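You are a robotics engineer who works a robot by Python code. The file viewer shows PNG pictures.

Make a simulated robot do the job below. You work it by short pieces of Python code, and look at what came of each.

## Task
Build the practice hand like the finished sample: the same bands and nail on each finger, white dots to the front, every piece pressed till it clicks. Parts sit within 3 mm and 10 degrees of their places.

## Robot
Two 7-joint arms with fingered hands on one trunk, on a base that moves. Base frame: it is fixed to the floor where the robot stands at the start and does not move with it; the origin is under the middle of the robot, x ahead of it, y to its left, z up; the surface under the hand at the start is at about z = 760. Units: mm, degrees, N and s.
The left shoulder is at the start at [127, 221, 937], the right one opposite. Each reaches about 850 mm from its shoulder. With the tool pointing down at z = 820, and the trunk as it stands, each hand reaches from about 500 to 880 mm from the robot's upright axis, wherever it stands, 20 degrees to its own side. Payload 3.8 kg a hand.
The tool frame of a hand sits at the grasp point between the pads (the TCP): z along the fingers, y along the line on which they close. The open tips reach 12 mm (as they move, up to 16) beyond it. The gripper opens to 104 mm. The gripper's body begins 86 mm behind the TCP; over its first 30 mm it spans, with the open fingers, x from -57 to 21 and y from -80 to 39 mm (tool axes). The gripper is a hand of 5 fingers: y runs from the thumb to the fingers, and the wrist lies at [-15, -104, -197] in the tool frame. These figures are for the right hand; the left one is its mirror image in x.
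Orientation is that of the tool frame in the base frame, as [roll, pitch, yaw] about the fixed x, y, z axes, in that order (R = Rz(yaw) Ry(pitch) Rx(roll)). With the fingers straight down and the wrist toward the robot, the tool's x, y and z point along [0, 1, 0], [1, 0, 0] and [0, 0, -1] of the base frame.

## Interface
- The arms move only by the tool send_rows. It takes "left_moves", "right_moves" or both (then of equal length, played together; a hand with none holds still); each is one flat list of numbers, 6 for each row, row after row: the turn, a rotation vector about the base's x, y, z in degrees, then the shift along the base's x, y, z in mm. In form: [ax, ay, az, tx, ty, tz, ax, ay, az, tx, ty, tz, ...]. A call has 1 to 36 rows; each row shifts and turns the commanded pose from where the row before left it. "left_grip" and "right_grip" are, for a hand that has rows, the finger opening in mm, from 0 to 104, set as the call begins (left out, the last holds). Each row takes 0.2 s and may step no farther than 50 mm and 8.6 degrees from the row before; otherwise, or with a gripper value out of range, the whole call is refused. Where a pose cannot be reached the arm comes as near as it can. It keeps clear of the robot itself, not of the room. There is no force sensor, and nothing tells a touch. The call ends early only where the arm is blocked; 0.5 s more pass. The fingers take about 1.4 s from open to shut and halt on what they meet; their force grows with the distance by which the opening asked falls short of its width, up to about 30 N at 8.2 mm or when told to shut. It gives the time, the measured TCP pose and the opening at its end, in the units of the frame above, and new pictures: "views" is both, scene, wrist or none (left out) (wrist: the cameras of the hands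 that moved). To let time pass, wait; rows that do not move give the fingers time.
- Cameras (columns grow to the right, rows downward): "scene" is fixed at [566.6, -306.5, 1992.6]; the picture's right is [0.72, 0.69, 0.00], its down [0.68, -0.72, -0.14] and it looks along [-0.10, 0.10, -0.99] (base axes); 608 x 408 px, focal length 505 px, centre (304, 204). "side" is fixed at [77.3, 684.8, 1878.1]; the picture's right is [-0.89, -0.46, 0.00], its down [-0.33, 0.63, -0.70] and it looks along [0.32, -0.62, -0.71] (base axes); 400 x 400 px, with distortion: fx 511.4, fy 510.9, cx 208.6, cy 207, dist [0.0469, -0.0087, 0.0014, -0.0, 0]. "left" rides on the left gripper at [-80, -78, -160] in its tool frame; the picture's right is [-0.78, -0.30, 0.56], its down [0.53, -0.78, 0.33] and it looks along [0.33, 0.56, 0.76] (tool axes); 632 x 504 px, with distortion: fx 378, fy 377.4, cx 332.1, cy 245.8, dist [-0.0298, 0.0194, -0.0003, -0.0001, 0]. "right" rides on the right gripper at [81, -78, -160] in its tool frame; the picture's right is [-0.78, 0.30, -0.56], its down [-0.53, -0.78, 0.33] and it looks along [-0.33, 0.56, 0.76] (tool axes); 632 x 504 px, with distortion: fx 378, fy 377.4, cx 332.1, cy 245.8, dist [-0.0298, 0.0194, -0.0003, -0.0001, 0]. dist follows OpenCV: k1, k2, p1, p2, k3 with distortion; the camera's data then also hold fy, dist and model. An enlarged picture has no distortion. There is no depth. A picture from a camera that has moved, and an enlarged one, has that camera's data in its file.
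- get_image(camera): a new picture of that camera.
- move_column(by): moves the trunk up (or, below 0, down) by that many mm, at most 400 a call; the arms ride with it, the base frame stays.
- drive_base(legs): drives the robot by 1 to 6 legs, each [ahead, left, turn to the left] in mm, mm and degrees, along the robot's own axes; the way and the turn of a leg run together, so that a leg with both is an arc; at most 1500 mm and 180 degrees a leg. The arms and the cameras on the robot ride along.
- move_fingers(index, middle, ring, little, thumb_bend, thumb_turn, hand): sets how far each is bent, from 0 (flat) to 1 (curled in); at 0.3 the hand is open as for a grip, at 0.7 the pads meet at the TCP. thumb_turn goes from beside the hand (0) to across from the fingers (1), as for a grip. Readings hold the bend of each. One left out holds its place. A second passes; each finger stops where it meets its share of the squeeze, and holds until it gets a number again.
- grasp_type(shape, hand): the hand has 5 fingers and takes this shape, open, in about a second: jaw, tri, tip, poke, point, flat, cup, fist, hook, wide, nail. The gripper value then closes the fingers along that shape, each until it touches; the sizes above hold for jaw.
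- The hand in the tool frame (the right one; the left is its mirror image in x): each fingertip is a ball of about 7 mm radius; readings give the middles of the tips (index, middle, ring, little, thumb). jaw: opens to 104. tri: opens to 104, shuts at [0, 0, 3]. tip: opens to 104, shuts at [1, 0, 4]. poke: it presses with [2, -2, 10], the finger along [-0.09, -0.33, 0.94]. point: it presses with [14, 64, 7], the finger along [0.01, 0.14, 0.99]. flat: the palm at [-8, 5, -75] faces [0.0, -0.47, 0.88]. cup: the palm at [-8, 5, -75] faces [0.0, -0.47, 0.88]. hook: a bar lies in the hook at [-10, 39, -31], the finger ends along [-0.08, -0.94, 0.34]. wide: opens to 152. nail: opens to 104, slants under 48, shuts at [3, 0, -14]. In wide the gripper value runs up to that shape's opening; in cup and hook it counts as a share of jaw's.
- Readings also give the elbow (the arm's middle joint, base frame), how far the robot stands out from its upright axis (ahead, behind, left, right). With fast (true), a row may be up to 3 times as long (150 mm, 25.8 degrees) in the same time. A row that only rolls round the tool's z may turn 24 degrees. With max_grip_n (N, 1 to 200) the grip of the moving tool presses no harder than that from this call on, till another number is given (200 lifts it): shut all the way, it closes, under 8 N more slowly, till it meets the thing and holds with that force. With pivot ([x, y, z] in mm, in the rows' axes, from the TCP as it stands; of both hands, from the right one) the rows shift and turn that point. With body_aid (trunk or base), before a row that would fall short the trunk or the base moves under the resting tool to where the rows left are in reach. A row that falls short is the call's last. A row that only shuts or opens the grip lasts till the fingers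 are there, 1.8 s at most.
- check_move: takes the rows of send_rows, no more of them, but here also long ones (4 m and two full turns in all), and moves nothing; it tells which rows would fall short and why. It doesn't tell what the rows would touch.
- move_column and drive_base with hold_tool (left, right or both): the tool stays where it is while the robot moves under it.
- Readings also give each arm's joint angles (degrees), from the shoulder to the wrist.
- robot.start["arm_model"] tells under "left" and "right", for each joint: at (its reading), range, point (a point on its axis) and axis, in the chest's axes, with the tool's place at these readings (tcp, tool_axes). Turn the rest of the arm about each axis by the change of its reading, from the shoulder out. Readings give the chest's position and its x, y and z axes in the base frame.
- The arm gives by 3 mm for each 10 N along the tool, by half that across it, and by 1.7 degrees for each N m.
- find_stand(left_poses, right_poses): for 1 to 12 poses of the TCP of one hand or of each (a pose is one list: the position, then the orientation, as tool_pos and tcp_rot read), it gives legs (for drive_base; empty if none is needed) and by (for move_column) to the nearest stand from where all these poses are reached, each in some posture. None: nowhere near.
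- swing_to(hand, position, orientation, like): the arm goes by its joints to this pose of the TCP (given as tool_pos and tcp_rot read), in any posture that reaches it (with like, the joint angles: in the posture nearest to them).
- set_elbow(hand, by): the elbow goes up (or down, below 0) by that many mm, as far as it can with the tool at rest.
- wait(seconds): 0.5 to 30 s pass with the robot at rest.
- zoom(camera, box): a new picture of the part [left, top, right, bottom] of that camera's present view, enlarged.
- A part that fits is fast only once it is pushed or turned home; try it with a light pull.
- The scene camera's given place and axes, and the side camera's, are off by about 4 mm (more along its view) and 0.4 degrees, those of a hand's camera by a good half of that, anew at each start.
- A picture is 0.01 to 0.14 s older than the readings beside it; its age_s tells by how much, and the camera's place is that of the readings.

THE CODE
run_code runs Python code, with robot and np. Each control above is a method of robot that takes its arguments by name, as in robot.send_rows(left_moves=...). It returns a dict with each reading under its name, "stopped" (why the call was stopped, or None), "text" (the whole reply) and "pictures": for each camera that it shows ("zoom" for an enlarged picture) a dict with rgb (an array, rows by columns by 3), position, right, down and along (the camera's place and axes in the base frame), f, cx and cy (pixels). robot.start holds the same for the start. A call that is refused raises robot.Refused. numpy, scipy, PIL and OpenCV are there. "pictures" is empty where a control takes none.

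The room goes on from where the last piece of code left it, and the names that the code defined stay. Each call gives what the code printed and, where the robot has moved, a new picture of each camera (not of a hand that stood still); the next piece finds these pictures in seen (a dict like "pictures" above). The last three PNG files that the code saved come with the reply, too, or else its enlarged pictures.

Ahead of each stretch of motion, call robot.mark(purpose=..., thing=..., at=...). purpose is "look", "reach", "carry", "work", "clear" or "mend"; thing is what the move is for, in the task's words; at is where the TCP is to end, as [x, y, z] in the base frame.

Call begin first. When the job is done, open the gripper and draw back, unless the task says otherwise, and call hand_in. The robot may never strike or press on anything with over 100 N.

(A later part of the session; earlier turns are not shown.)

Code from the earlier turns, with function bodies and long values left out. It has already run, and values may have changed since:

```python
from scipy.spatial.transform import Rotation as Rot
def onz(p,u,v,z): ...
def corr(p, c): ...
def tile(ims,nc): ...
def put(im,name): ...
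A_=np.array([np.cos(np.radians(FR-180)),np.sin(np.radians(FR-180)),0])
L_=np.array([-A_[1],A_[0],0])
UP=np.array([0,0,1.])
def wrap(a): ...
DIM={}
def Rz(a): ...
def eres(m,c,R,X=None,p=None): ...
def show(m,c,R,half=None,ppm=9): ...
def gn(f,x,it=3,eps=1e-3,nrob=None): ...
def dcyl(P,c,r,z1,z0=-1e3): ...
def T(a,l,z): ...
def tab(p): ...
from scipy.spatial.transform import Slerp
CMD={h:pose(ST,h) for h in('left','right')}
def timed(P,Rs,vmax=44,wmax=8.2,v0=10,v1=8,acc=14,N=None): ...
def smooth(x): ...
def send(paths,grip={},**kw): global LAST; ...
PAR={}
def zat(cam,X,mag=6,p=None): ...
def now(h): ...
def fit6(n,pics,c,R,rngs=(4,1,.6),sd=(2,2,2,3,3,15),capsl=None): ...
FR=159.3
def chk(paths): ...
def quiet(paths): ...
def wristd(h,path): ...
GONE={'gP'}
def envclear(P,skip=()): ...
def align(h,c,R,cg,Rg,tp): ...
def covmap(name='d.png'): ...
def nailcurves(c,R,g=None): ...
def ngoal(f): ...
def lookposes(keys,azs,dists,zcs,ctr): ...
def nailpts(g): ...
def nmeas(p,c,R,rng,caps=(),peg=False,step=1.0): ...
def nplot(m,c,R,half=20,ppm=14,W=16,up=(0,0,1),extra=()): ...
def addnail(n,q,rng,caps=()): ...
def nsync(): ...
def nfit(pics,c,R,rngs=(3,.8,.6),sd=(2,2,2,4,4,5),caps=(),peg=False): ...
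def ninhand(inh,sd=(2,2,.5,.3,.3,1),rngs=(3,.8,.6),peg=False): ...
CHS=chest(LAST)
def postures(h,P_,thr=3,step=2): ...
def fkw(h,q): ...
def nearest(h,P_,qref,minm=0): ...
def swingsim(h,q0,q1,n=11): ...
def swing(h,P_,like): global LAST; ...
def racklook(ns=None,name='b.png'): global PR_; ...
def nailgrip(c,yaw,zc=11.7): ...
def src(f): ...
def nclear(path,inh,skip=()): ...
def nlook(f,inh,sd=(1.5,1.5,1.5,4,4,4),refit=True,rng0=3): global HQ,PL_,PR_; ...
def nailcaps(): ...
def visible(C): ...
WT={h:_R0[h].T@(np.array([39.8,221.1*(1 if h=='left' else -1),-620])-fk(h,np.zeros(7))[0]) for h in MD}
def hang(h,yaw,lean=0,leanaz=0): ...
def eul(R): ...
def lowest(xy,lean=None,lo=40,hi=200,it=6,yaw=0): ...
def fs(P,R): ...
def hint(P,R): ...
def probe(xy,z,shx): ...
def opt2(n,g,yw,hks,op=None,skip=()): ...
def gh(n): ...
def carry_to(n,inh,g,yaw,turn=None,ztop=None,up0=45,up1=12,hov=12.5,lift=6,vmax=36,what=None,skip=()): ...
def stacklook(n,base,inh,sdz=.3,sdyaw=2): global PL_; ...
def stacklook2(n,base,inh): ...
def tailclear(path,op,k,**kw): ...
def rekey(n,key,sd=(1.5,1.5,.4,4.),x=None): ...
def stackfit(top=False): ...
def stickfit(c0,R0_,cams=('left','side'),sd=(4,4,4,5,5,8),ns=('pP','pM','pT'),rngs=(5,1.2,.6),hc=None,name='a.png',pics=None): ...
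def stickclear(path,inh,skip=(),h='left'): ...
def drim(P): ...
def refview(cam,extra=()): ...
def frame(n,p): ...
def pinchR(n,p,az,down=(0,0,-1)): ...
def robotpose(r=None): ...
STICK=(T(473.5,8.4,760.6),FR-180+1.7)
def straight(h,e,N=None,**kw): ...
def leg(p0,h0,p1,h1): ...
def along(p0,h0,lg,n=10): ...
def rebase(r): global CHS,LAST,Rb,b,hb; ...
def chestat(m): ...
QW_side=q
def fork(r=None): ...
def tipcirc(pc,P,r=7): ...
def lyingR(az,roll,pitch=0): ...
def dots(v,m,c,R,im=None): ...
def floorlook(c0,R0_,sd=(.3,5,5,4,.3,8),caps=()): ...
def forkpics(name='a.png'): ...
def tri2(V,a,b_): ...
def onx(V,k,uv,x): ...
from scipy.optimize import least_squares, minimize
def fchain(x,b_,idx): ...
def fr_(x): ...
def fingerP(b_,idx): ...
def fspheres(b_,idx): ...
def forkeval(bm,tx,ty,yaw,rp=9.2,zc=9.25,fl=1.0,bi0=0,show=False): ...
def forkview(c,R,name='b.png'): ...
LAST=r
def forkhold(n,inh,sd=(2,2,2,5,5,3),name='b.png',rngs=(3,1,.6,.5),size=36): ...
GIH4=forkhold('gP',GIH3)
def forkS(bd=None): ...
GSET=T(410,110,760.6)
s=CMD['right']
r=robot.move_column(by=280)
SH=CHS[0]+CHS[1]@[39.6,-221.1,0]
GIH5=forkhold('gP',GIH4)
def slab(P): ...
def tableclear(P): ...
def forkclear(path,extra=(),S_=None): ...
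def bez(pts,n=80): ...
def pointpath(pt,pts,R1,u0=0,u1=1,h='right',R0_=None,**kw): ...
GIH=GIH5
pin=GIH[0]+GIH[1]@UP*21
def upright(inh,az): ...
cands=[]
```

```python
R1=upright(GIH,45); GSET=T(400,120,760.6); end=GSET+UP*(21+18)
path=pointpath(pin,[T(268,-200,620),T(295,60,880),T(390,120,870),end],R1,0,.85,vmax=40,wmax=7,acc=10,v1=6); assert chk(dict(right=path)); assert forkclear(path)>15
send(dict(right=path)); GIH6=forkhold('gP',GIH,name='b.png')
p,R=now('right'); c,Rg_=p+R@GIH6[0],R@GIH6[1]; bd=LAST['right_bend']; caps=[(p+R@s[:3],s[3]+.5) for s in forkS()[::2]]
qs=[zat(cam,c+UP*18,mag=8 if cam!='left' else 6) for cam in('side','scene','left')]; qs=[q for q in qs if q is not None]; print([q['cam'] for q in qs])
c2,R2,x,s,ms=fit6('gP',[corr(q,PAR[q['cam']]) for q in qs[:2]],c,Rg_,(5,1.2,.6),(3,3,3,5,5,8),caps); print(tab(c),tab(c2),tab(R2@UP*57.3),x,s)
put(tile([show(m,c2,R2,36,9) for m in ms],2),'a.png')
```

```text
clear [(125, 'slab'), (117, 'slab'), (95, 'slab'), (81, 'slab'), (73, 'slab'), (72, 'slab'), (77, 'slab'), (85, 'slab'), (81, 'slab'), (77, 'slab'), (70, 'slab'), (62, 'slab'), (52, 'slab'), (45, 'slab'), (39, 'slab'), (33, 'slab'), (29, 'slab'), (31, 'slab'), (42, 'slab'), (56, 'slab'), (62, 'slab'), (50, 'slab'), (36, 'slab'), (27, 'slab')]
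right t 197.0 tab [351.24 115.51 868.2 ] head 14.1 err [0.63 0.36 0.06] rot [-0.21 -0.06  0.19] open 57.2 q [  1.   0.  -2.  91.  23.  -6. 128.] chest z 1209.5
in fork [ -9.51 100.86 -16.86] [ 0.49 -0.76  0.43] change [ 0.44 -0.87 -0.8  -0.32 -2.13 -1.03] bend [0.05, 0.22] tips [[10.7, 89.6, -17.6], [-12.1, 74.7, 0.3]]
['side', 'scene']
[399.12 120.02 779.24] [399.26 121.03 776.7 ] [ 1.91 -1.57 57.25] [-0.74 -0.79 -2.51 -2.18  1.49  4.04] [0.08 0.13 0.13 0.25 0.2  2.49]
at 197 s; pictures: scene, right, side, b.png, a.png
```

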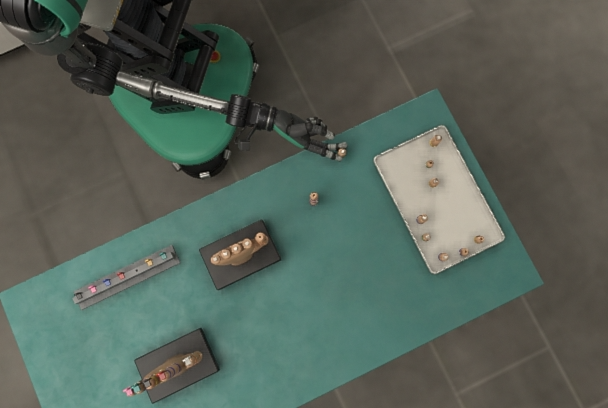

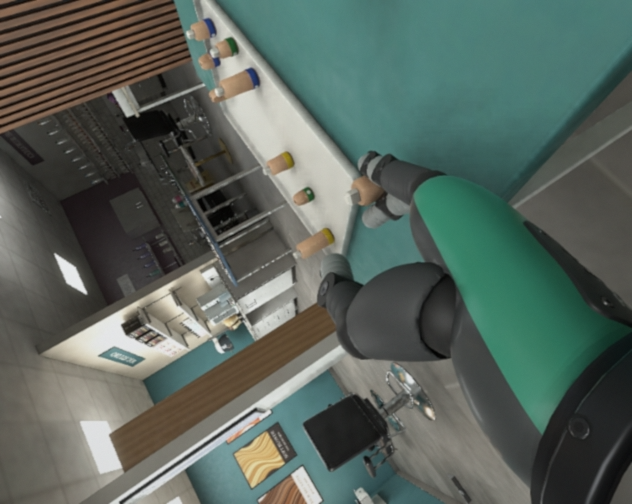

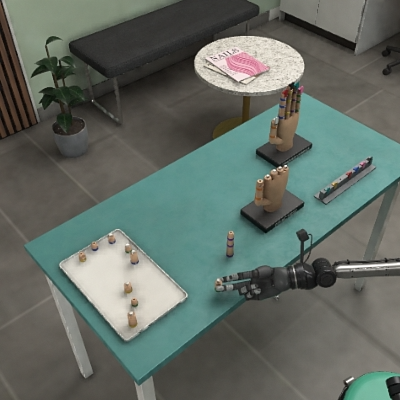

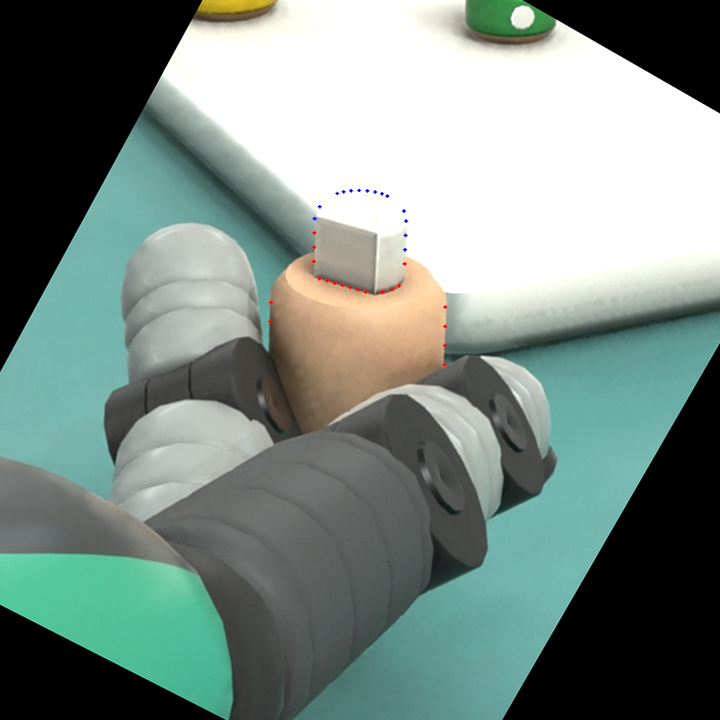

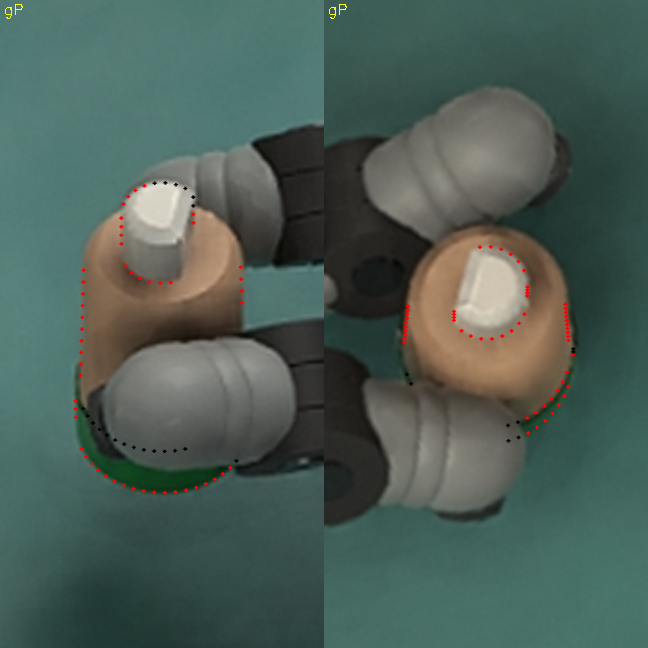

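```python
ax=np.cross(R2@UP,UP); dR=Rot.from_rotvec(ax).as_matrix(); tp=now('right')
e=align('right',c2,R2,np.r_[c2[:2],759.8],dR@R2,tp); s=CMD['right']; sl=Slerp([0,1],Rot.from_matrix([s[1],e[1]]))
path=[(s[0]+(e[0]-s[0])*t,sl(min(1,t*1.3)).as_matrix()) for t in(.3,.6,.8,.93,1)]; assert chk(dict(right=path)); forkclear(path); send(dict(right=path))
def fixedfit(n,c,R,caps=(),sd=(3,3,3,5,5,8),cams=('side','scene')):
    qs=[zat(cam,c+R@UP*DIM[n]['L']*.55,mag=8) for cam in cams]; c2,R2,x,s,ms=fit6(n,[corr(q,PAR[q['cam']]) for q in qs],c,R,(4,1.2,.6),sd,caps)
    print(n,tab(c2),'axis',tab(R2@UP*57.3),'dot az',round(np.degrees(np.arctan2(R2[1,0],R2[0,0])),1),x); put(tile([show(m,c2,R2,36,9) for m in ms],2),'a.png'); return c2,R2
p,R=now('right'); c3,R3=fixedfit('gP',np.r_[c2[:2],760.6],dR@R2,[(p+R@s[:3],s[3]+.5) for s in forkS()[::2]]); GIH7=forkhold('gP',GIH6)
```

```text
clear [(22, 'slab'), (18, 'slab'), (14, 'slab'), (12, 'slab'), (11, 'slab')]
right t 198.4 tab [347.95 117.15 850.9 ] head 11.8 err [ 0.41 -0.53  1.2 ] rot [-0.    0.23  0.03] open 57.2 q [  2.   1.  -3.  87.  22.  -3. 127.] chest z 1209.5
gP [399.49 121.13 760.56] axis [-0.56  0.03 57.3 ] dot az -165.2 [-0.25  0.05 -0.04  0.34  0.44  0.66]
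in fork [ -9.65 100.24 -17.02] [ 0.5  -0.77  0.4 ] change [ 0.55 -0.13  0.33 -1.11  0.79  0.36] bend [0.05, 0.21] tips [[10.7, 89.6, -17.6], [-12.1, 74.7, 0.3]]
at 198 s; pictures: scene, right, side, a.png, b.png
```

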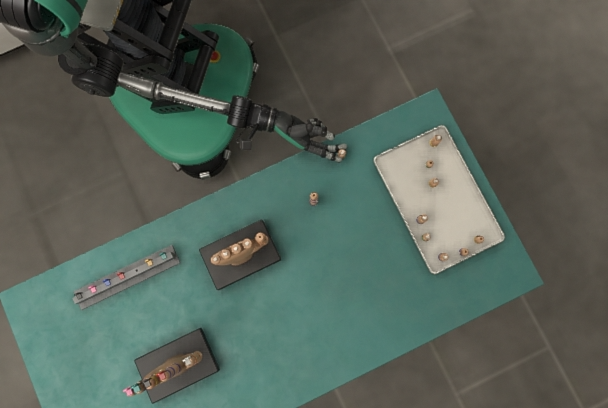

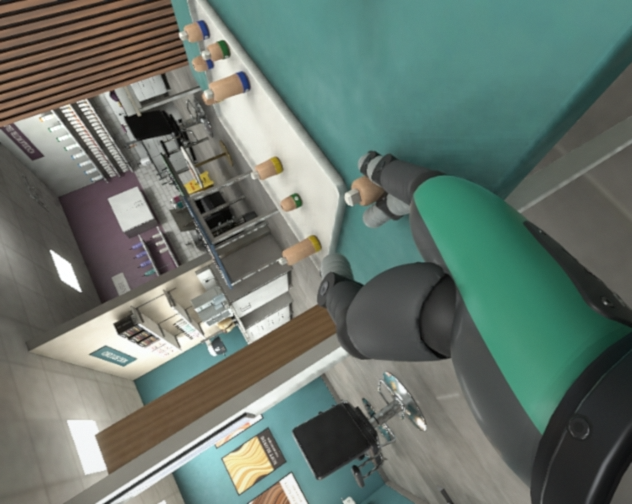

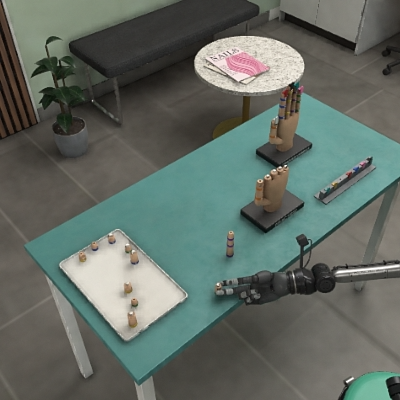

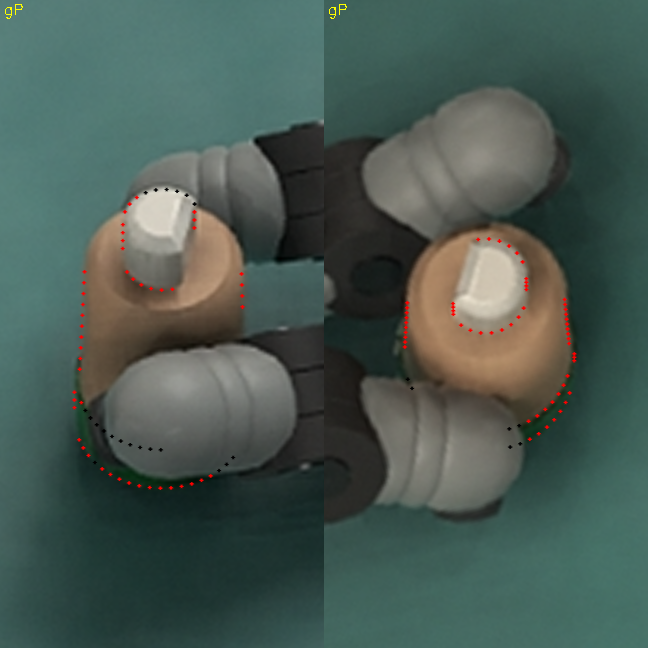

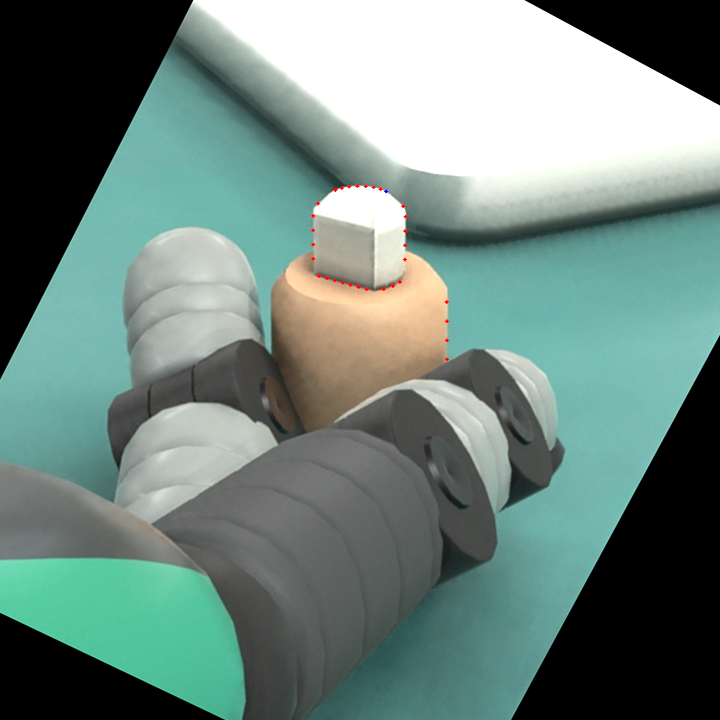

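```python
robot.mark(purpose='clear',thing='green base piece',at=[float(x) for x in CMD['right'][0]+UP*60])
r=robot.move_fingers(index=0.0,middle=0.27,hand='right'); LAST=r; print(r['right_bend'],r['right_fingertips'][:2])
p,R=now('right'); c4,R4=fixedfit('gP',c3,R3,[(p+R@s[:3],s[3]+.5) for s in forkS()[::2]])
cS,RS=stickfit(STICK[0],Rz(STICK[1]),cams=('side','scene'),sd=(2,2,1,1,1,5),hc=[],name='b.png')
```

```text
[0.0, 0.25, 0.95, 0.96, 0.85, 1.0] [[10.8, 94.7, -23.2], [-9.7, 67.8, 2.1]]
gP [399.14 122.97 760.59] axis [ 0.22 -0.01 57.3 ] dot az -170.6 [-0.78 -1.71  0.03 -0.49 -0.61 -5.35]
stick foot [473.16   8.45 760.8 ] axis [-0.17  0.1  57.3 ] dot rel 1.6 sd [0.06 0.06 0.06 0.05 0.06 4.97]
at 200 s; pictures: scene, right, side, a.png, b.png
```

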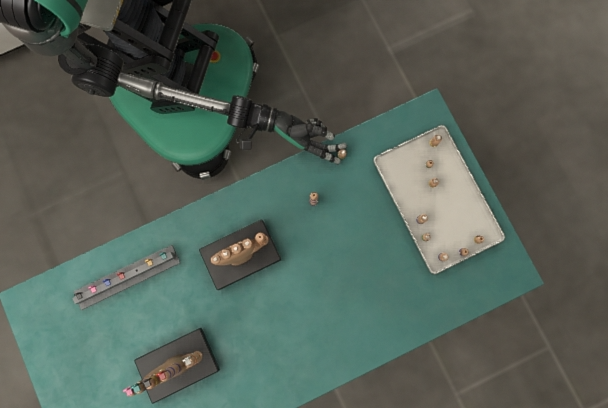

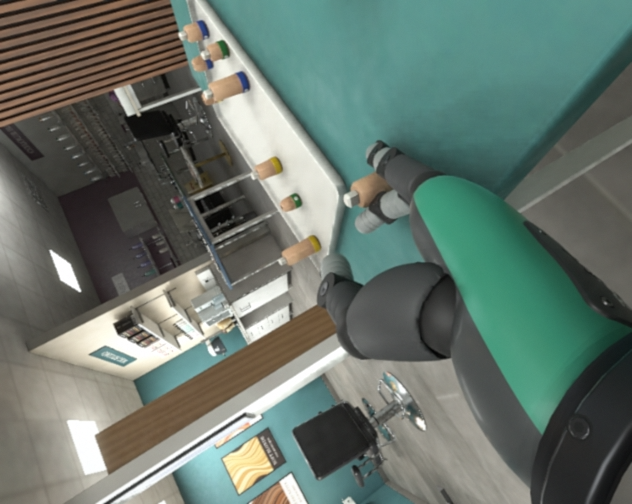

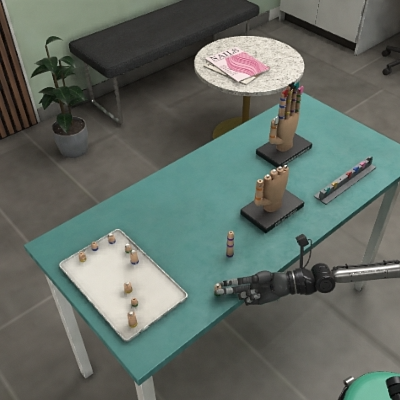

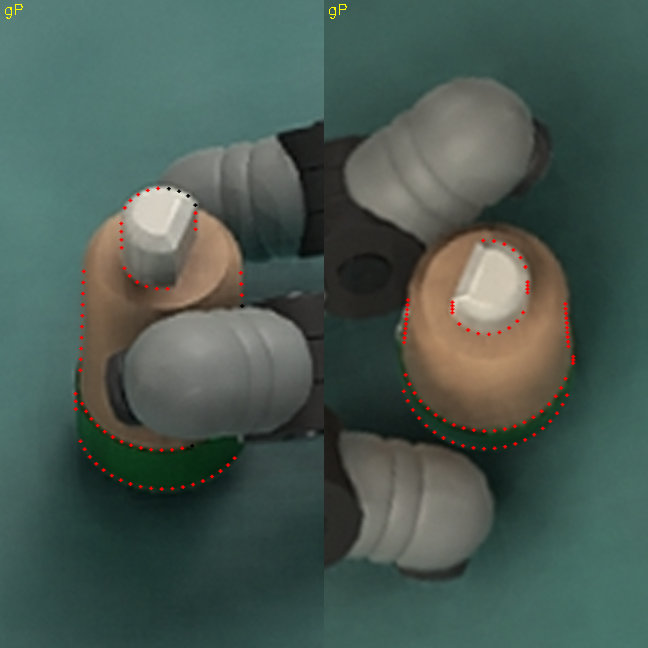

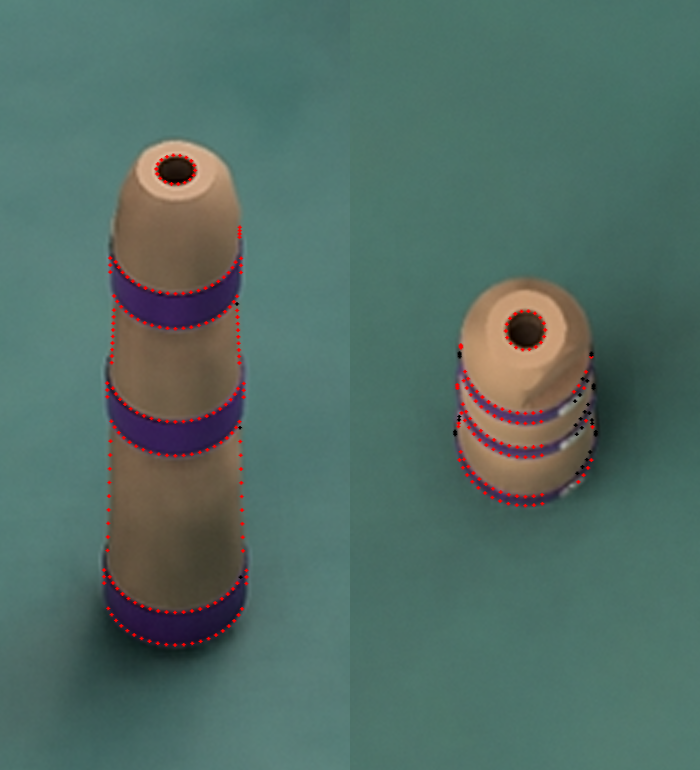

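```python
GONE.discard('gP'); rekey('gP','SgP',sd=(1,1,.4,8),x=np.r_[c4,189.4]); STICK=(cS,FR-180-12)
# white nail on the floor from the side camera
def nailR(az,side=1,roll=0):
    z=Rz(az)@[1,0,0]; y=UP*side; R=np.c_[np.cross(y,z),y,z]; return R@Rz(roll)
def nailfloor(X,az,side,cams=('side',),caps=(),rngs=(6,1.5,.7,.5),name='a.png',sd=(6,6,12)):
    qs=[zat(cam,X,mag=10 if cam in('side','scene') else 6) for cam in cams]; ps=[corr(q,PAR[q['cam']]) for q in qs]; x=np.zeros(3)
    def P(x): return np.r_[X[:2]+x[:2],5.75],nailR(az+x[2],side,side*6)
    for rng in rngs:
        ms=[nmeas(p,*P(x),rng,caps,True) for p in ps]
        x,r_,s=gn(lambda x:np.r_[np.concatenate([eres(m,*P(x)) for m in ms])*(.25 if rng>2 else .6),x/np.array(sd)],x,2,nrob=3)
    c,R=P(x); put(tile([np.clip(nplot(m,c,R,24,14,24)*1.5,0,255).astype(np.uint8) for m in ms],len(ms)),name); print('nail',tab(c),'long axis az (table)',round(wrap(az+x[2]+180-FR),1),'plate toward',tab(R[:,0])); return c,R,az+x[2]
ps=corr(QW_side,PAR['side']); a1=onz(ps,580-400,183,11); a2=onz(ps,607-400,211,11); print(tab(a1),tab(a2))
az=np.degrees(np.arctan2(*(a1-a2)[[1,0]])); X0=a2+(a1-a2)*.38-8*(Rz(az+90)@[1,0,0]); sd_=1 if nailR(az,1)[:,0]@(Rz(az+90)@[1,0,0])>0 else -1
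NF=nailfloor(X0,az,sd_); NSIDE=sd_
PROF=np.array([[-6,8.7],[0,8.7],[9,8.9],[12,8.65],[15,8.25],[18,7.65],[21,6.8],[23.4,5.9],[24.2,5.2],[24.21,0]]); pz=np.r_[np.linspace(-6,24.2,120)]; prr=np.interp(pz,*PROF.T)
def stickgap(S,top,d):
    v=S[:,:3]-top; z=24.2-v@d; rv=v-np.outer(v@d,d); r=np.linalg.norm(rv,axis=1); D=np.hypot(z[:,None]-pz,r[:,None]-prr); k=D.argmin(1); g_=np.where(r<prr[k],-1,1)*D.min(1)-S[:,3]; j=g_.argmin()
    cp=top+d*(24.2-pz[k[j]])+rv[j]/r[j]*prr[k[j]]; nrm=(S[j,:3]-cp)/np.linalg.norm(S[j,:3]-cp); return g_[j],cp,nrm,pz[k[j]],j/14
def ifs(b_):
    S=fspheres(b_,1); S[:,0]+=(12.5-fingerP(b_,1)[3,0])*np.linspace(0,1,len(S)); return S
def stickgrip(bm,beta,gam,dep):
    M=fspheres(bm,0); Dm=fingerP(bm,0)[2]; p=ifs(.05)[-1,:3]-Dm; p/=np.linalg.norm(p); e1=UP-p*p[2]; e1/=np.linalg.norm(e1); e2=np.cross(e1,p)
    d0=np.cos(np.radians(beta))*e1+np.sin(np.radians(beta))*e2; d=np.cos(np.radians(gam))*d0+np.sin(np.radians(gam))*p; pp=np.cross(np.cross(d,p),d); pp/=np.linalg.norm(pp); w=np.cross(d,pp)
    def f(x):
        top=Dm+pp*x[0]+w*x[1]-d*dep; gm=stickgap(M,top,d); gi=stickgap(ifs(x[2]),top,d); return top,gm,gi
    x=least_squares(lambda x:(lambda t,gm,gi:[gm[0],gi[0],5*np.cross(gm[2],gi[2])@d])(*f(x)),[16,0,.05],x_scale=[1,1,.01],diff_step=1e-2,bounds=([10,-9,-.1],[25,9,.3])).x
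    top,gm,gi=f(x); ln=gi[1]-gm[1]; ln/=np.linalg.norm(ln); foot=top+d*93.4
    return dict(bi=x[2],zm=gm[3],zi=gi[3],lm=gm[4],li=gi[4],cone=(np.degrees(np.arccos(-gm[2]@ln)),np.degrees(np.arccos(gi[2]@ln))),L=np.linalg.norm(foot-WT['right']),open=stickgap(ifs(0),top,d)[0],top=top,d=d,p=pp)
for bm in(.2,.24):
    for dep in(8,13):
        for gam in(0,8,16,24,32):
            e=stickgrip(bm,30,gam,dep); print(bm,dep,gam,{k:np.round(v,3 if k=='bi' else 1).tolist() for k,v in e.items() if k not in('top','d','p')})
```

```text
[ 607.74 -417.23   11.  ] [ 585.43 -414.68   11.  ]
nail [ 592.91 -426.95    5.75] long axis az (table) -6.0 plate toward [0.1  0.99 0.1 ]
0.2 8 0 {'bi': 0.225, 'zm': -2.7, 'zi': 23.2, 'lm': 2.9, 'li': 2.2, 'cone': [78.5, 67.4], 'L': 334.3, 'open': 1.2}
0.2 8 8 {'bi': 0.18, 'zm': 15.1, 'zi': 23.4, 'lm': 1.9, 'li': 1.9, 'cone': [59.1, 42.9], 'L': 335.8, 'open': -36.8}
0.2 8 16 {'bi': 0.256, 'zm': 15.1, 'zi': 23.2, 'lm': 1.9, 'li': 1.9, 'cone': [55.7, 44.4], 'L': 336.5, 'open': -52.0}
0.2 8 24 {'bi': -0.022, 'zm': 15.1, 'zi': 23.2, 'lm': 1.9, 'li': 1.9, 'cone': [38.1, 8.5], 'L': 336.9, 'open': -1.4}
0.2 8 32 {'bi': -0.033, 'zm': 19.9, 'zi': 20.1, 'lm': 1.7, 'li': 1.9, 'cone': [17.3, 14.0], 'L': 335.6, 'open': -2.5}
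0.2 13 0 {'bi': 0.217, 'zm': -6.0, 'zi': 22.2, 'lm': 2.9, 'li': 1.9, 'cone': [79.2, 68.4], 'L': 329.7, 'open': -27.2}
0.2 13 8 {'bi': 0.113, 'zm': 10.5, 'zi': 21.7, 'lm': 1.9, 'li': 1.9, 'cone': [62.1, 51.6], 'L': 331.3, 'open': -1.6}
0.2 13 16 {'bi': 0.283, 'zm': 10.5, 'zi': 22.4, 'lm': 1.9, 'li': 1.8, 'cone': [62.1, 51.6], 'L': 331.8, 'open': -47.0}
0.2 13 24 {'bi': -0.061, 'zm': 14.3, 'zi': 21.2, 'lm': 1.8, 'li': 1.9, 'cone': [31.3, 2.9], 'L': 332.1, 'open': -3.3}
0.2 13 32 {'bi': -0.077, 'zm': 20.9, 'zi': 18.1, 'lm': 1.5, 'li': 1.9, 'cone': [4.3, 26.1], 'L': 330.8, 'open': -4.3}
0.24 8 0 {'bi': 0.034, 'zm': 15.1, 'zi': 23.4, 'lm': 1.9, 'li': 2.4, 'cone': [41.6, 14.8], 'L': 332.9, 'open': -35.6}
0.24 8 8 {'bi': 0.178, 'zm': 15.1, 'zi': 23.4, 'lm': 1.9, 'li': 1.9, 'cone': [57.0, 39.7], 'L': 335.3, 'open': -41.7}
0.24 8 16 {'bi': 0.245, 'zm': 15.1, 'zi': 23.2, 'lm': 1.9, 'li': 1.9, 'cone': [56.7, 46.4], 'L': 336.1, 'open': -57.9}
0.24 8 24 {'bi': 0.011, 'zm': 18.1, 'zi': 15.1, 'lm': 1.8, 'li': 2.4, 'cone': [3.7, 21.4], 'L': 336.0, 'open': 0.7}
0.24 8 32 {'bi': -0.005, 'zm': 21.2, 'zi': 18.1, 'lm': 1.6, 'li': 1.9, 'cone': [10.2, 27.8], 'L': 334.4, 'open': -0.6}
0.24 13 0 {'bi': 0.195, 'zm': 10.5, 'zi': 22.7, 'lm': 1.9, 'li': 1.9, 'cone': [66.9, 58.6], 'L': 328.8, 'open': -30.6}
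0.24 13 8 {'bi': 0.291, 'zm': 10.5, 'zi': 23.4, 'lm': 1.9, 'li': 1.8, 'cone': [67.7, 58.6], 'L': 330.9, 'open': -39.7}
0.24 13 16 {'bi': 0.266, 'zm': 10.5, 'zi': 22.2, 'lm': 1.9, 'li': 1.8, 'cone': [63.3, 53.3], 'L': 331.4, 'open': -49.8}
0.24 13 24 {'bi': -0.031, 'zm': 18.6, 'zi': 18.1, 'lm': 1.6, 'li': 1.9, 'cone': [14.8, 16.6], 'L': 331.2, 'open': -1.8}
0.24 13 32 {'bi': -0.061, 'zm': 23.2, 'zi': 16.6, 'lm': 1.4, 'li': 1.9, 'cone': [4.2, 35.8], 'L': 329.7, 'open': -3.4}
at 200 s; pictures: a.png
```

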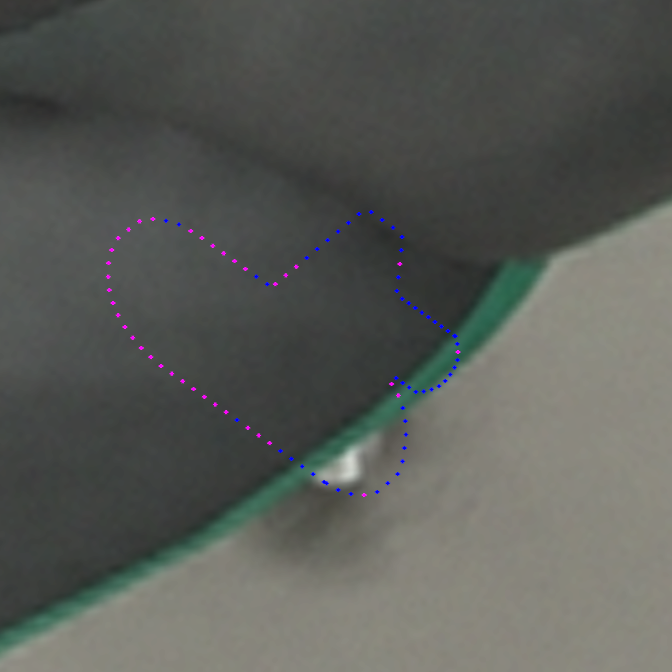

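```python
def nailfloor(X,az,side,cams=('side',),caps=(),rngs=(6,1.5,.7,.5),name='a.png',sd=(6,6,12),qs=None):
    qs=qs or [zat(cam,X,mag=10 if cam in('side','scene') else 6) for cam in cams]; ps=[corr(q,PAR[q['cam']]) for q in qs]; x=np.zeros(3)
    def P(x): return np.r_[X[:2]+x[:2],5.75],nailR(az+x[2],side,side*6)
    for rng in rngs:
        ms=[nmeas(p,*P(x),rng,caps,True) for p in ps]
        x,r_,s=gn(lambda x:np.r_[np.concatenate([eres(m,*P(x)) for m in ms])*(.25 if rng>2 else .6),x/np.array(sd)],x,2,nrob=3)
    c,R=P(x); put(tile([np.clip(nplot(m,c,R,24,14,24)*1.5,0,255).astype(np.uint8) for m in ms],len(ms)),name); print('nail',tab(c),'long axis az (table)',round(wrap(az+x[2]+180-FR),1),'plate toward',tab(R[:,0])); return c,R,az+x[2]
NF=nailfloor(X0,az,NSIDE,qs=[QW_side])
BI=np.arange(-.06,.2,.01); IS=[ifs(b_)[14:] for b_ in BI]
def stickgrip(bm,beta,gam,dep,w0=None):
    M=fspheres(bm,0)[10:]; Dm=fingerP(bm,0)[2]; p=ifs(.05)[-1,:3]-Dm; p/=np.linalg.norm(p); e1=UP-p*p[2]; e1/=np.linalg.norm(e1); e2=np.cross(e1,p)
    d0=np.cos(np.radians(beta))*e1+np.sin(np.radians(beta))*e2; d=np.cos(np.radians(gam))*d0+np.sin(np.radians(gam))*p; pp=np.cross(np.cross(d,p),d); pp/=np.linalg.norm(pp); w=np.cross(d,pp); best=None
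    for x1 in (np.arange(-6,6.1,1.5) if w0 is None else [w0]):
        x0=24.
        for _ in range(6): gm=stickgap(M,Dm+pp*x0+w*x1-d*dep,d); x0-=gm[0]
        top=Dm+pp*x0+w*x1-d*dep; prev=None
        for b_,I in zip(BI,IS):
            gi=stickgap(I,top,d)
            if gi[0]<0: break
            prev=gi
        if prev is None or gi[0]>0: continue
        bi=b_-.01*(-gi[0])/(prev[0]-gi[0]); ln=gi[1]-gm[1]; ln/=np.linalg.norm(ln); side=abs(np.cross(gm[2],gi[2])@d)
        e=dict(bi=bi,zm=gm[3],zi=gi[3],lm=gm[4]+10/14,li=gi[4]+1,cone=(np.degrees(np.arccos(-gm[2]@ln)),np.degrees(np.arccos(gi[2]@ln))),side=side*57,x1=x1,L=np.linalg.norm(top+d*93.4-WT['right']),open=stickgap(ifs(0),top,d)[0],top=top,d=d,p=pp)
        if best is None or side<best['side']/57: best=e
    return best
for bm in(.24,.28):
    for dep in(6,11):
        for gam in(0,8,16,24):
            e=stickgrip(bm,30,gam,dep); print(bm,dep,gam,e and {k:np.round(v,3 if k=='bi' else 1).tolist() for k,v in e.items() if k not in('top','d','p')})
```

```text
nail [ 595.35 -426.39    5.75] long axis az (table) -5.1 plate toward [0.09 0.99 0.1 ]
0.24 6 0 {'bi': -0.038, 'zm': 9.2, 'zi': 24.2, 'lm': 2.4, 'li': 1.1, 'cone': [72.8, 26.6], 'side': 0.1, 'x1': -4.5, 'L': 334.7, 'open': -39.2}
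0.24 6 8 {'bi': -0.028, 'zm': 10.7, 'zi': 24.2, 'lm': 2.4, 'li': 1.0, 'cone': [59.7, 39.3], 'side': 0.2, 'x1': -6.0, 'L': 336.6, 'open': -52.5}
0.24 6 16 {'bi': 0.033, 'zm': 16.6, 'zi': 18.4, 'lm': 1.9, 'li': 2.4, 'cone': [18.5, 10.3], 'side': 2.4, 'x1': 0.0, 'L': 338.0, 'open': -56.8}
0.24 6 24 {'bi': 0.022, 'zm': 18.1, 'zi': 14.0, 'lm': 1.9, 'li': 2.5, 'cone': [1.6, 21.1], 'side': 2.7, 'x1': 1.5, 'L': 337.9, 'open': 1.9}
0.24 11 0 {'bi': 0.02, 'zm': 4.9, 'zi': 24.2, 'lm': 2.4, 'li': 1.2, 'cone': [72.7, 20.3], 'side': 0.0, 'x1': -6.0, 'L': 330.1, 'open': 3.5}
0.24 11 8 {'bi': -0.038, 'zm': 12.3, 'zi': 24.2, 'lm': 1.9, 'li': 1.0, 'cone': [64.5, 38.8], 'side': 0.0, 'x1': -6.0, 'L': 332.0, 'open': -44.6}
0.24 11 16 {'bi': -0.01, 'zm': 12.3, 'zi': 24.2, 'lm': 1.9, 'li': 1.0, 'cone': [47.7, 49.5], 'side': 0.0, 'x1': -1.5, 'L': 333.3, 'open': -54.9}
0.24 11 24 {'bi': -0.014, 'zm': 18.9, 'zi': 19.4, 'lm': 1.6, 'li': 1.9, 'cone': [17.4, 14.6], 'side': 1.2, 'x1': 3.0, 'L': 333.1, 'open': -0.8}
0.28 6 0 {'bi': 0.051, 'zm': 12.0, 'zi': 24.2, 'lm': 2.3, 'li': 1.1, 'cone': [66.7, 37.0], 'side': 0.0, 'x1': -6.0, 'L': 333.5, 'open': 9.5}
0.28 6 8 {'bi': -0.058, 'zm': 16.6, 'zi': 24.2, 'lm': 1.9, 'li': 1.0, 'cone': [45.5, 58.8], 'side': 0.1, 'x1': -1.5, 'L': 336.0, 'open': -55.2}
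0.28 6 16 {'bi': 0.064, 'zm': 16.6, 'zi': 16.1, 'lm': 1.9, 'li': 2.5, 'cone': [10.3, 12.3], 'side': 4.1, 'x1': -1.5, 'L': 336.9, 'open': -71.9}
0.28 6 24 {'bi': 0.046, 'zm': 21.2, 'zi': 11.3, 'lm': 1.7, 'li': 2.6, 'cone': [13.9, 36.7], 'side': 2.5, 'x1': 1.5, 'L': 336.7, 'open': 3.8}
0.28 11 0 {'bi': -0.009, 'zm': 12.3, 'zi': 24.2, 'lm': 1.9, 'li': 1.0, 'cone': [73.8, 29.0], 'side': 0.1, 'x1': -4.5, 'L': 329.3, 'open': -37.8}
0.28 11 8 {'bi': -0.038, 'zm': 12.3, 'zi': 24.2, 'lm': 1.9, 'li': 1.0, 'cone': [54.7, 45.8], 'side': 0.1, 'x1': -3.0, 'L': 331.4, 'open': -50.2}
0.28 11 16 {'bi': 0.029, 'zm': 17.3, 'zi': 21.2, 'lm': 1.7, 'li': 1.9, 'cone': [26.1, 6.1], 'side': 2.1, 'x1': 1.5, 'L': 332.2, 'open': -57.5}
0.28 11 24 {'bi': 0.009, 'zm': 21.4, 'zi': 18.1, 'lm': 1.5, 'li': 1.9, 'cone': [7.8, 26.2], 'side': 3.9, 'x1': 3.0, 'L': 331.9, 'open': 0.6}
at 200 s; pictures: a.png
```

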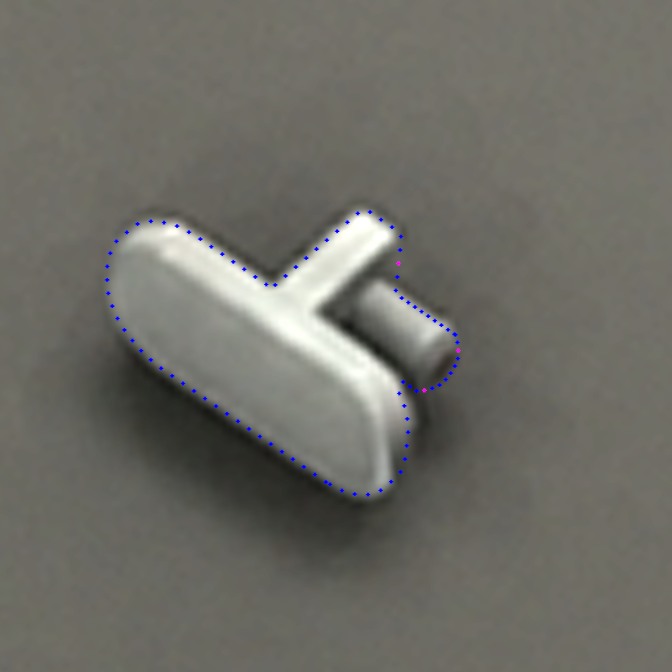

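```python
def stickgap(S,top,d):
    v=S[:,:3]-top; z=24.2-v@d; rv=v-np.outer(v@d,d); r=np.linalg.norm(rv,axis=1); D=np.hypot(z[:,None]-pz,r[:,None]-prr); k=D.argmin(1); g_=np.where((r<prr[k])&(z<24.2),-1,1)*D.min(1)-S[:,3]; j=g_.argmin()
    cp=top+d*(24.2-pz[k[j]])+rv[j]/r[j]*prr[k[j]]; nrm=(S[j,:3]-cp)/np.linalg.norm(S[j,:3]-cp); return g_[j],cp,nrm,pz[k[j]],j/14
for bm in(.24,.28):
    for dep in(3,7,11):
        for gam in(-4,4,10,16):
            e=stickgrip(bm,30,gam,dep); print(bm,dep,gam,e and {k:np.round(v,3 if k=='bi' else 1).tolist() for k,v in e.items() if k not in('top','d','p')})
```

```text
0.24 3 -4 {'bi': 0.065, 'zm': 8.7, 'zi': 23.4, 'lm': 2.6, 'li': 2.7, 'cone': [43.9, 18.8], 'side': 2.9, 'x1': -4.5, 'L': 336.1, 'open': 7.8}
0.24 3 4 {'bi': 0.066, 'zm': 12.0, 'zi': 22.9, 'lm': 2.4, 'li': 2.6, 'cone': [42.7, 16.5], 'side': 1.5, 'x1': -3.0, 'L': 338.5, 'open': 6.8}
0.24 3 10 {'bi': 0.061, 'zm': 19.1, 'zi': 20.6, 'lm': 1.9, 'li': 2.6, 'cone': [21.6, 9.2], 'side': 1.9, 'x1': -1.5, 'L': 340.0, 'open': 5.7}
0.24 3 16 {'bi': 0.051, 'zm': 19.1, 'zi': 18.1, 'lm': 1.9, 'li': 2.6, 'cone': [11.9, 18.1], 'side': 5.0, 'x1': 0.0, 'L': 340.8, 'open': 4.6}
0.24 7 -4 {'bi': 0.041, 'zm': 9.0, 'zi': 23.4, 'lm': 2.4, 'li': 2.5, 'cone': [43.0, 6.2], 'side': 2.8, 'x1': -1.5, 'L': 332.4, 'open': 4.3}
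0.24 7 4 {'bi': 0.036, 'zm': 15.6, 'zi': 23.4, 'lm': 1.9, 'li': 2.4, 'cone': [41.4, 1.4], 'side': 2.1, 'x1': 0.0, 'L': 335.1, 'open': 3.2}
0.24 7 10 {'bi': 0.032, 'zm': 15.6, 'zi': 22.9, 'lm': 1.9, 'li': 2.3, 'cone': [39.4, 6.5], 'side': 1.8, 'x1': 0.0, 'L': 336.5, 'open': 2.6}
0.24 7 16 {'bi': 0.028, 'zm': 15.6, 'zi': 20.6, 'lm': 1.9, 'li': 2.3, 'cone': [30.8, 3.7], 'side': 5.0, 'x1': 0.0, 'L': 337.1, 'open': 2.2}
0.24 11 -4 {'bi': 0.012, 'zm': 12.3, 'zi': 23.4, 'lm': 1.9, 'li': 2.4, 'cone': [44.5, 1.9], 'side': 0.7, 'x1': 1.5, 'L': 328.9, 'open': 1.0}
0.24 11 4 {'bi': 0.004, 'zm': 12.3, 'zi': 23.4, 'lm': 1.9, 'li': 2.2, 'cone': [44.5, 7.4], 'side': 0.8, 'x1': 1.5, 'L': 331.6, 'open': 0.3}
0.24 11 10 {'bi': -0.002, 'zm': 12.3, 'zi': 23.4, 'lm': 1.9, 'li': 1.9, 'cone': [44.5, 3.6], 'side': 0.7, 'x1': 1.5, 'L': 332.8, 'open': -0.1}
0.24 11 16 {'bi': -0.005, 'zm': 12.3, 'zi': 22.9, 'lm': 1.9, 'li': 1.9, 'cone': [42.8, 15.8], 'side': 0.3, 'x1': 1.5, 'L': 333.4, 'open': -0.3}
0.28 3 -4 {'bi': 0.105, 'zm': 12.3, 'zi': 23.4, 'lm': 2.4, 'li': 2.6, 'cone': [45.3, 13.8], 'side': 2.6, 'x1': -6.0, 'L': 334.6, 'open': 11.9}
0.28 3 4 {'bi': 0.099, 'zm': 19.1, 'zi': 21.7, 'lm': 1.9, 'li': 2.6, 'cone': [25.8, 9.9], 'side': 3.1, 'x1': -3.0, 'L': 337.5, 'open': 9.6}
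0.28 3 10 {'bi': 0.09, 'zm': 19.1, 'zi': 18.1, 'lm': 1.9, 'li': 2.6, 'cone': [11.6, 18.3], 'side': 2.6, 'x1': -3.0, 'L': 339.0, 'open': 8.8}
0.28 3 16 {'bi': 0.079, 'zm': 19.1, 'zi': 15.6, 'lm': 1.9, 'li': 2.6, 'cone': [2.5, 24.7], 'side': 0.2, 'x1': -1.5, 'L': 339.7, 'open': 7.5}
0.28 7 -4 {'bi': 0.076, 'zm': 15.6, 'zi': 23.4, 'lm': 1.9, 'li': 2.5, 'cone': [41.4, 6.1], 'side': 0.4, 'x1': -1.5, 'L': 331.3, 'open': 7.2}
0.28 7 4 {'bi': 0.069, 'zm': 15.6, 'zi': 22.9, 'lm': 1.9, 'li': 2.4, 'cone': [39.5, 7.2], 'side': 4.5, 'x1': -1.5, 'L': 334.1, 'open': 6.1}
0.28 7 10 {'bi': 0.065, 'zm': 15.6, 'zi': 20.6, 'lm': 1.9, 'li': 2.4, 'cone': [30.8, 4.3], 'side': 4.7, 'x1': -1.5, 'L': 335.4, 'open': 5.5}
0.28 7 16 {'bi': 0.058, 'zm': 15.6, 'zi': 17.9, 'lm': 1.9, 'li': 2.4, 'cone': [20.3, 5.8], 'side': 2.8, 'x1': 0.0, 'L': 336.0, 'open': 4.4}
0.28 11 -4 {'bi': 0.043, 'zm': 12.3, 'zi': 23.4, 'lm': 1.9, 'li': 2.3, 'cone': [44.5, 0.7], 'side': 0.5, 'x1': 0.0, 'L': 328.0, 'open': 3.8}
0.28 11 4 {'bi': 0.038, 'zm': 12.3, 'zi': 23.4, 'lm': 1.9, 'li': 2.1, 'cone': [44.5, 9.6], 'side': 3.6, 'x1': 0.0, 'L': 330.6, 'open': 2.9}
0.28 11 10 {'bi': 0.033, 'zm': 12.3, 'zi': 23.4, 'lm': 1.9, 'li': 1.9, 'cone': [44.5, 11.0], 'side': 3.5, 'x1': 0.0, 'L': 331.7, 'open': 2.4}
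0.28 11 16 {'bi': 0.029, 'zm': 17.3, 'zi': 21.2, 'lm': 1.7, 'li': 1.9, 'cone': [26.1, 6.1], 'side': 2.1, 'x1': 1.5, 'L': 332.2, 'open': 1.9}
at 200 s; pictures: none, as the robot has not moved
```

```python
for beta in(45,55,65,75):
    for dep in(9,13):
        row=[]
        for gam in(-16,-8,0,8,16):
            e=stickgrip(.24,beta,gam,dep)
            if e: row.append((gam,e))
        print(beta,dep,'bi',[round(e['bi'],3) for g_,e in row])
        for g_,e in sorted(row,key=lambda t:-t[1]['bi'])[:2]: print('     ',g_,{k:np.round(v,1).tolist() for k,v in e.items() if k not in('top','d','p','bi')})
```

```text
45 9 bi [np.float64(0.042), np.float64(0.033), np.float64(0.022), np.float64(0.017), np.float64(0.009)]
      -16 {'zm': 8.7, 'zi': 24.2, 'lm': 2.4, 'li': 2.6, 'cone': [45.4, 5.2], 'side': 0.9, 'x1': -1.5, 'L': 323.9, 'open': 4.6}
      -8 {'zm': 14.0, 'zi': 23.4, 'lm': 1.9, 'li': 2.5, 'cone': [41.9, 3.3], 'side': 1.7, 'x1': 1.5, 'L': 327.3, 'open': 3.0}
45 13 bi [np.float64(0.006), np.float64(-0.005), np.float64(-0.014), np.float64(-0.022), np.float64(-0.027)]
      -16 {'zm': 10.5, 'zi': 24.2, 'lm': 1.9, 'li': 2.4, 'cone': [49.7, 4.4], 'side': 3.1, 'x1': 4.5, 'L': 319.1, 'open': 0.5}
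      -8 {'zm': 10.5, 'zi': 23.7, 'lm': 1.9, 'li': 2.3, 'cone': [47.6, 0.4], 'side': 0.6, 'x1': 4.5, 'L': 323.4, 'open': -0.4}
55 9 bi [np.float64(0.045), np.float64(0.03), np.float64(0.02), np.float64(0.015), np.float64(0.004)]
      -16 {'zm': 14.0, 'zi': 24.2, 'lm': 1.9, 'li': 2.6, 'cone': [45.3, 10.4], 'side': 1.1, 'x1': 1.5, 'L': 319.6, 'open': 4.0}
      -8 {'zm': 14.0, 'zi': 23.4, 'lm': 1.9, 'li': 2.4, 'cone': [41.9, 6.5], 'side': 3.1, 'x1': 3.0, 'L': 323.7, 'open': 2.5}
55 13 bi [np.float64(0.001), np.float64(-0.009), np.float64(-0.019), np.float64(-0.021), np.float64(-0.025)]
      -16 {'zm': 10.5, 'zi': 24.2, 'lm': 1.9, 'li': 2.4, 'cone': [49.7, 4.7], 'side': 4.3, 'x1': 6.0, 'L': 315.0, 'open': 0.1}
      -8 {'zm': 10.5, 'zi': 23.7, 'lm': 1.9, 'li': 2.2, 'cone': [47.6, 2.5], 'side': 0.7, 'x1': 6.0, 'L': 319.5, 'open': -0.6}
65 9 bi [np.float64(0.042), np.float64(0.026), np.float64(0.017), np.float64(0.02), np.float64(0.009)]
      -16 {'zm': 14.0, 'zi': 24.2, 'lm': 1.9, 'li': 2.6, 'cone': [45.4, 6.0], 'side': 4.7, 'x1': 3.0, 'L': 314.1, 'open': 3.3}
      -8 {'zm': 14.0, 'zi': 23.4, 'lm': 1.9, 'li': 2.4, 'cone': [41.9, 7.0], 'side': 1.7, 'x1': 4.5, 'L': 318.1, 'open': 2.0}
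65 13 bi [np.float64(-0.003), np.float64(-0.009), np.float64(-0.015), np.float64(-0.015), np.float64(0.011)]
      16 {'zm': 10.5, 'zi': 11.5, 'lm': 1.9, 'li': 2.4, 'cone': [15.1, 12.6], 'side': 23.9, 'x1': 1.5, 'L': 323.6, 'open': 1.0}
      -16 {'zm': 10.5, 'zi': 23.9, 'lm': 1.9, 'li': 2.3, 'cone': [48.9, 5.4], 'side': 7.9, 'x1': 6.0, 'L': 309.9, 'open': -0.2}
75 9 bi [np.float64(0.036), np.float64(0.021), np.float64(0.02), np.float64(0.01), np.float64(0.002)]
      -16 {'zm': 14.0, 'zi': 24.2, 'lm': 1.9, 'li': 2.4, 'cone': [45.3, 10.8], 'side': 1.4, 'x1': 4.5, 'L': 306.6, 'open': 2.6}
      -8 {'zm': 14.0, 'zi': 23.4, 'lm': 1.9, 'li': 2.3, 'cone': [41.9, 2.6], 'side': 0.6, 'x1': 6.0, 'L': 310.5, 'open': 1.5}
75 13 bi [np.float64(-0.004), np.float64(0.002), np.float64(0.003), np.float64(0.001), np.float64(0.013)]
      16 {'zm': 10.5, 'zi': 9.0, 'lm': 1.9, 'li': 2.4, 'cone': [13.5, 14.7], 'side': 25.6, 'x1': 1.5, 'L': 318.3, 'open': 1.3}
      0 {'zm': 10.5, 'zi': 18.4, 'lm': 1.9, 'li': 2.2, 'cone': [32.8, 14.4], 'side': 20.2, 'x1': 4.5, 'L': 312.4, 'open': 0.2}
at 200 s; pictures: none, as the robot has not moved
```

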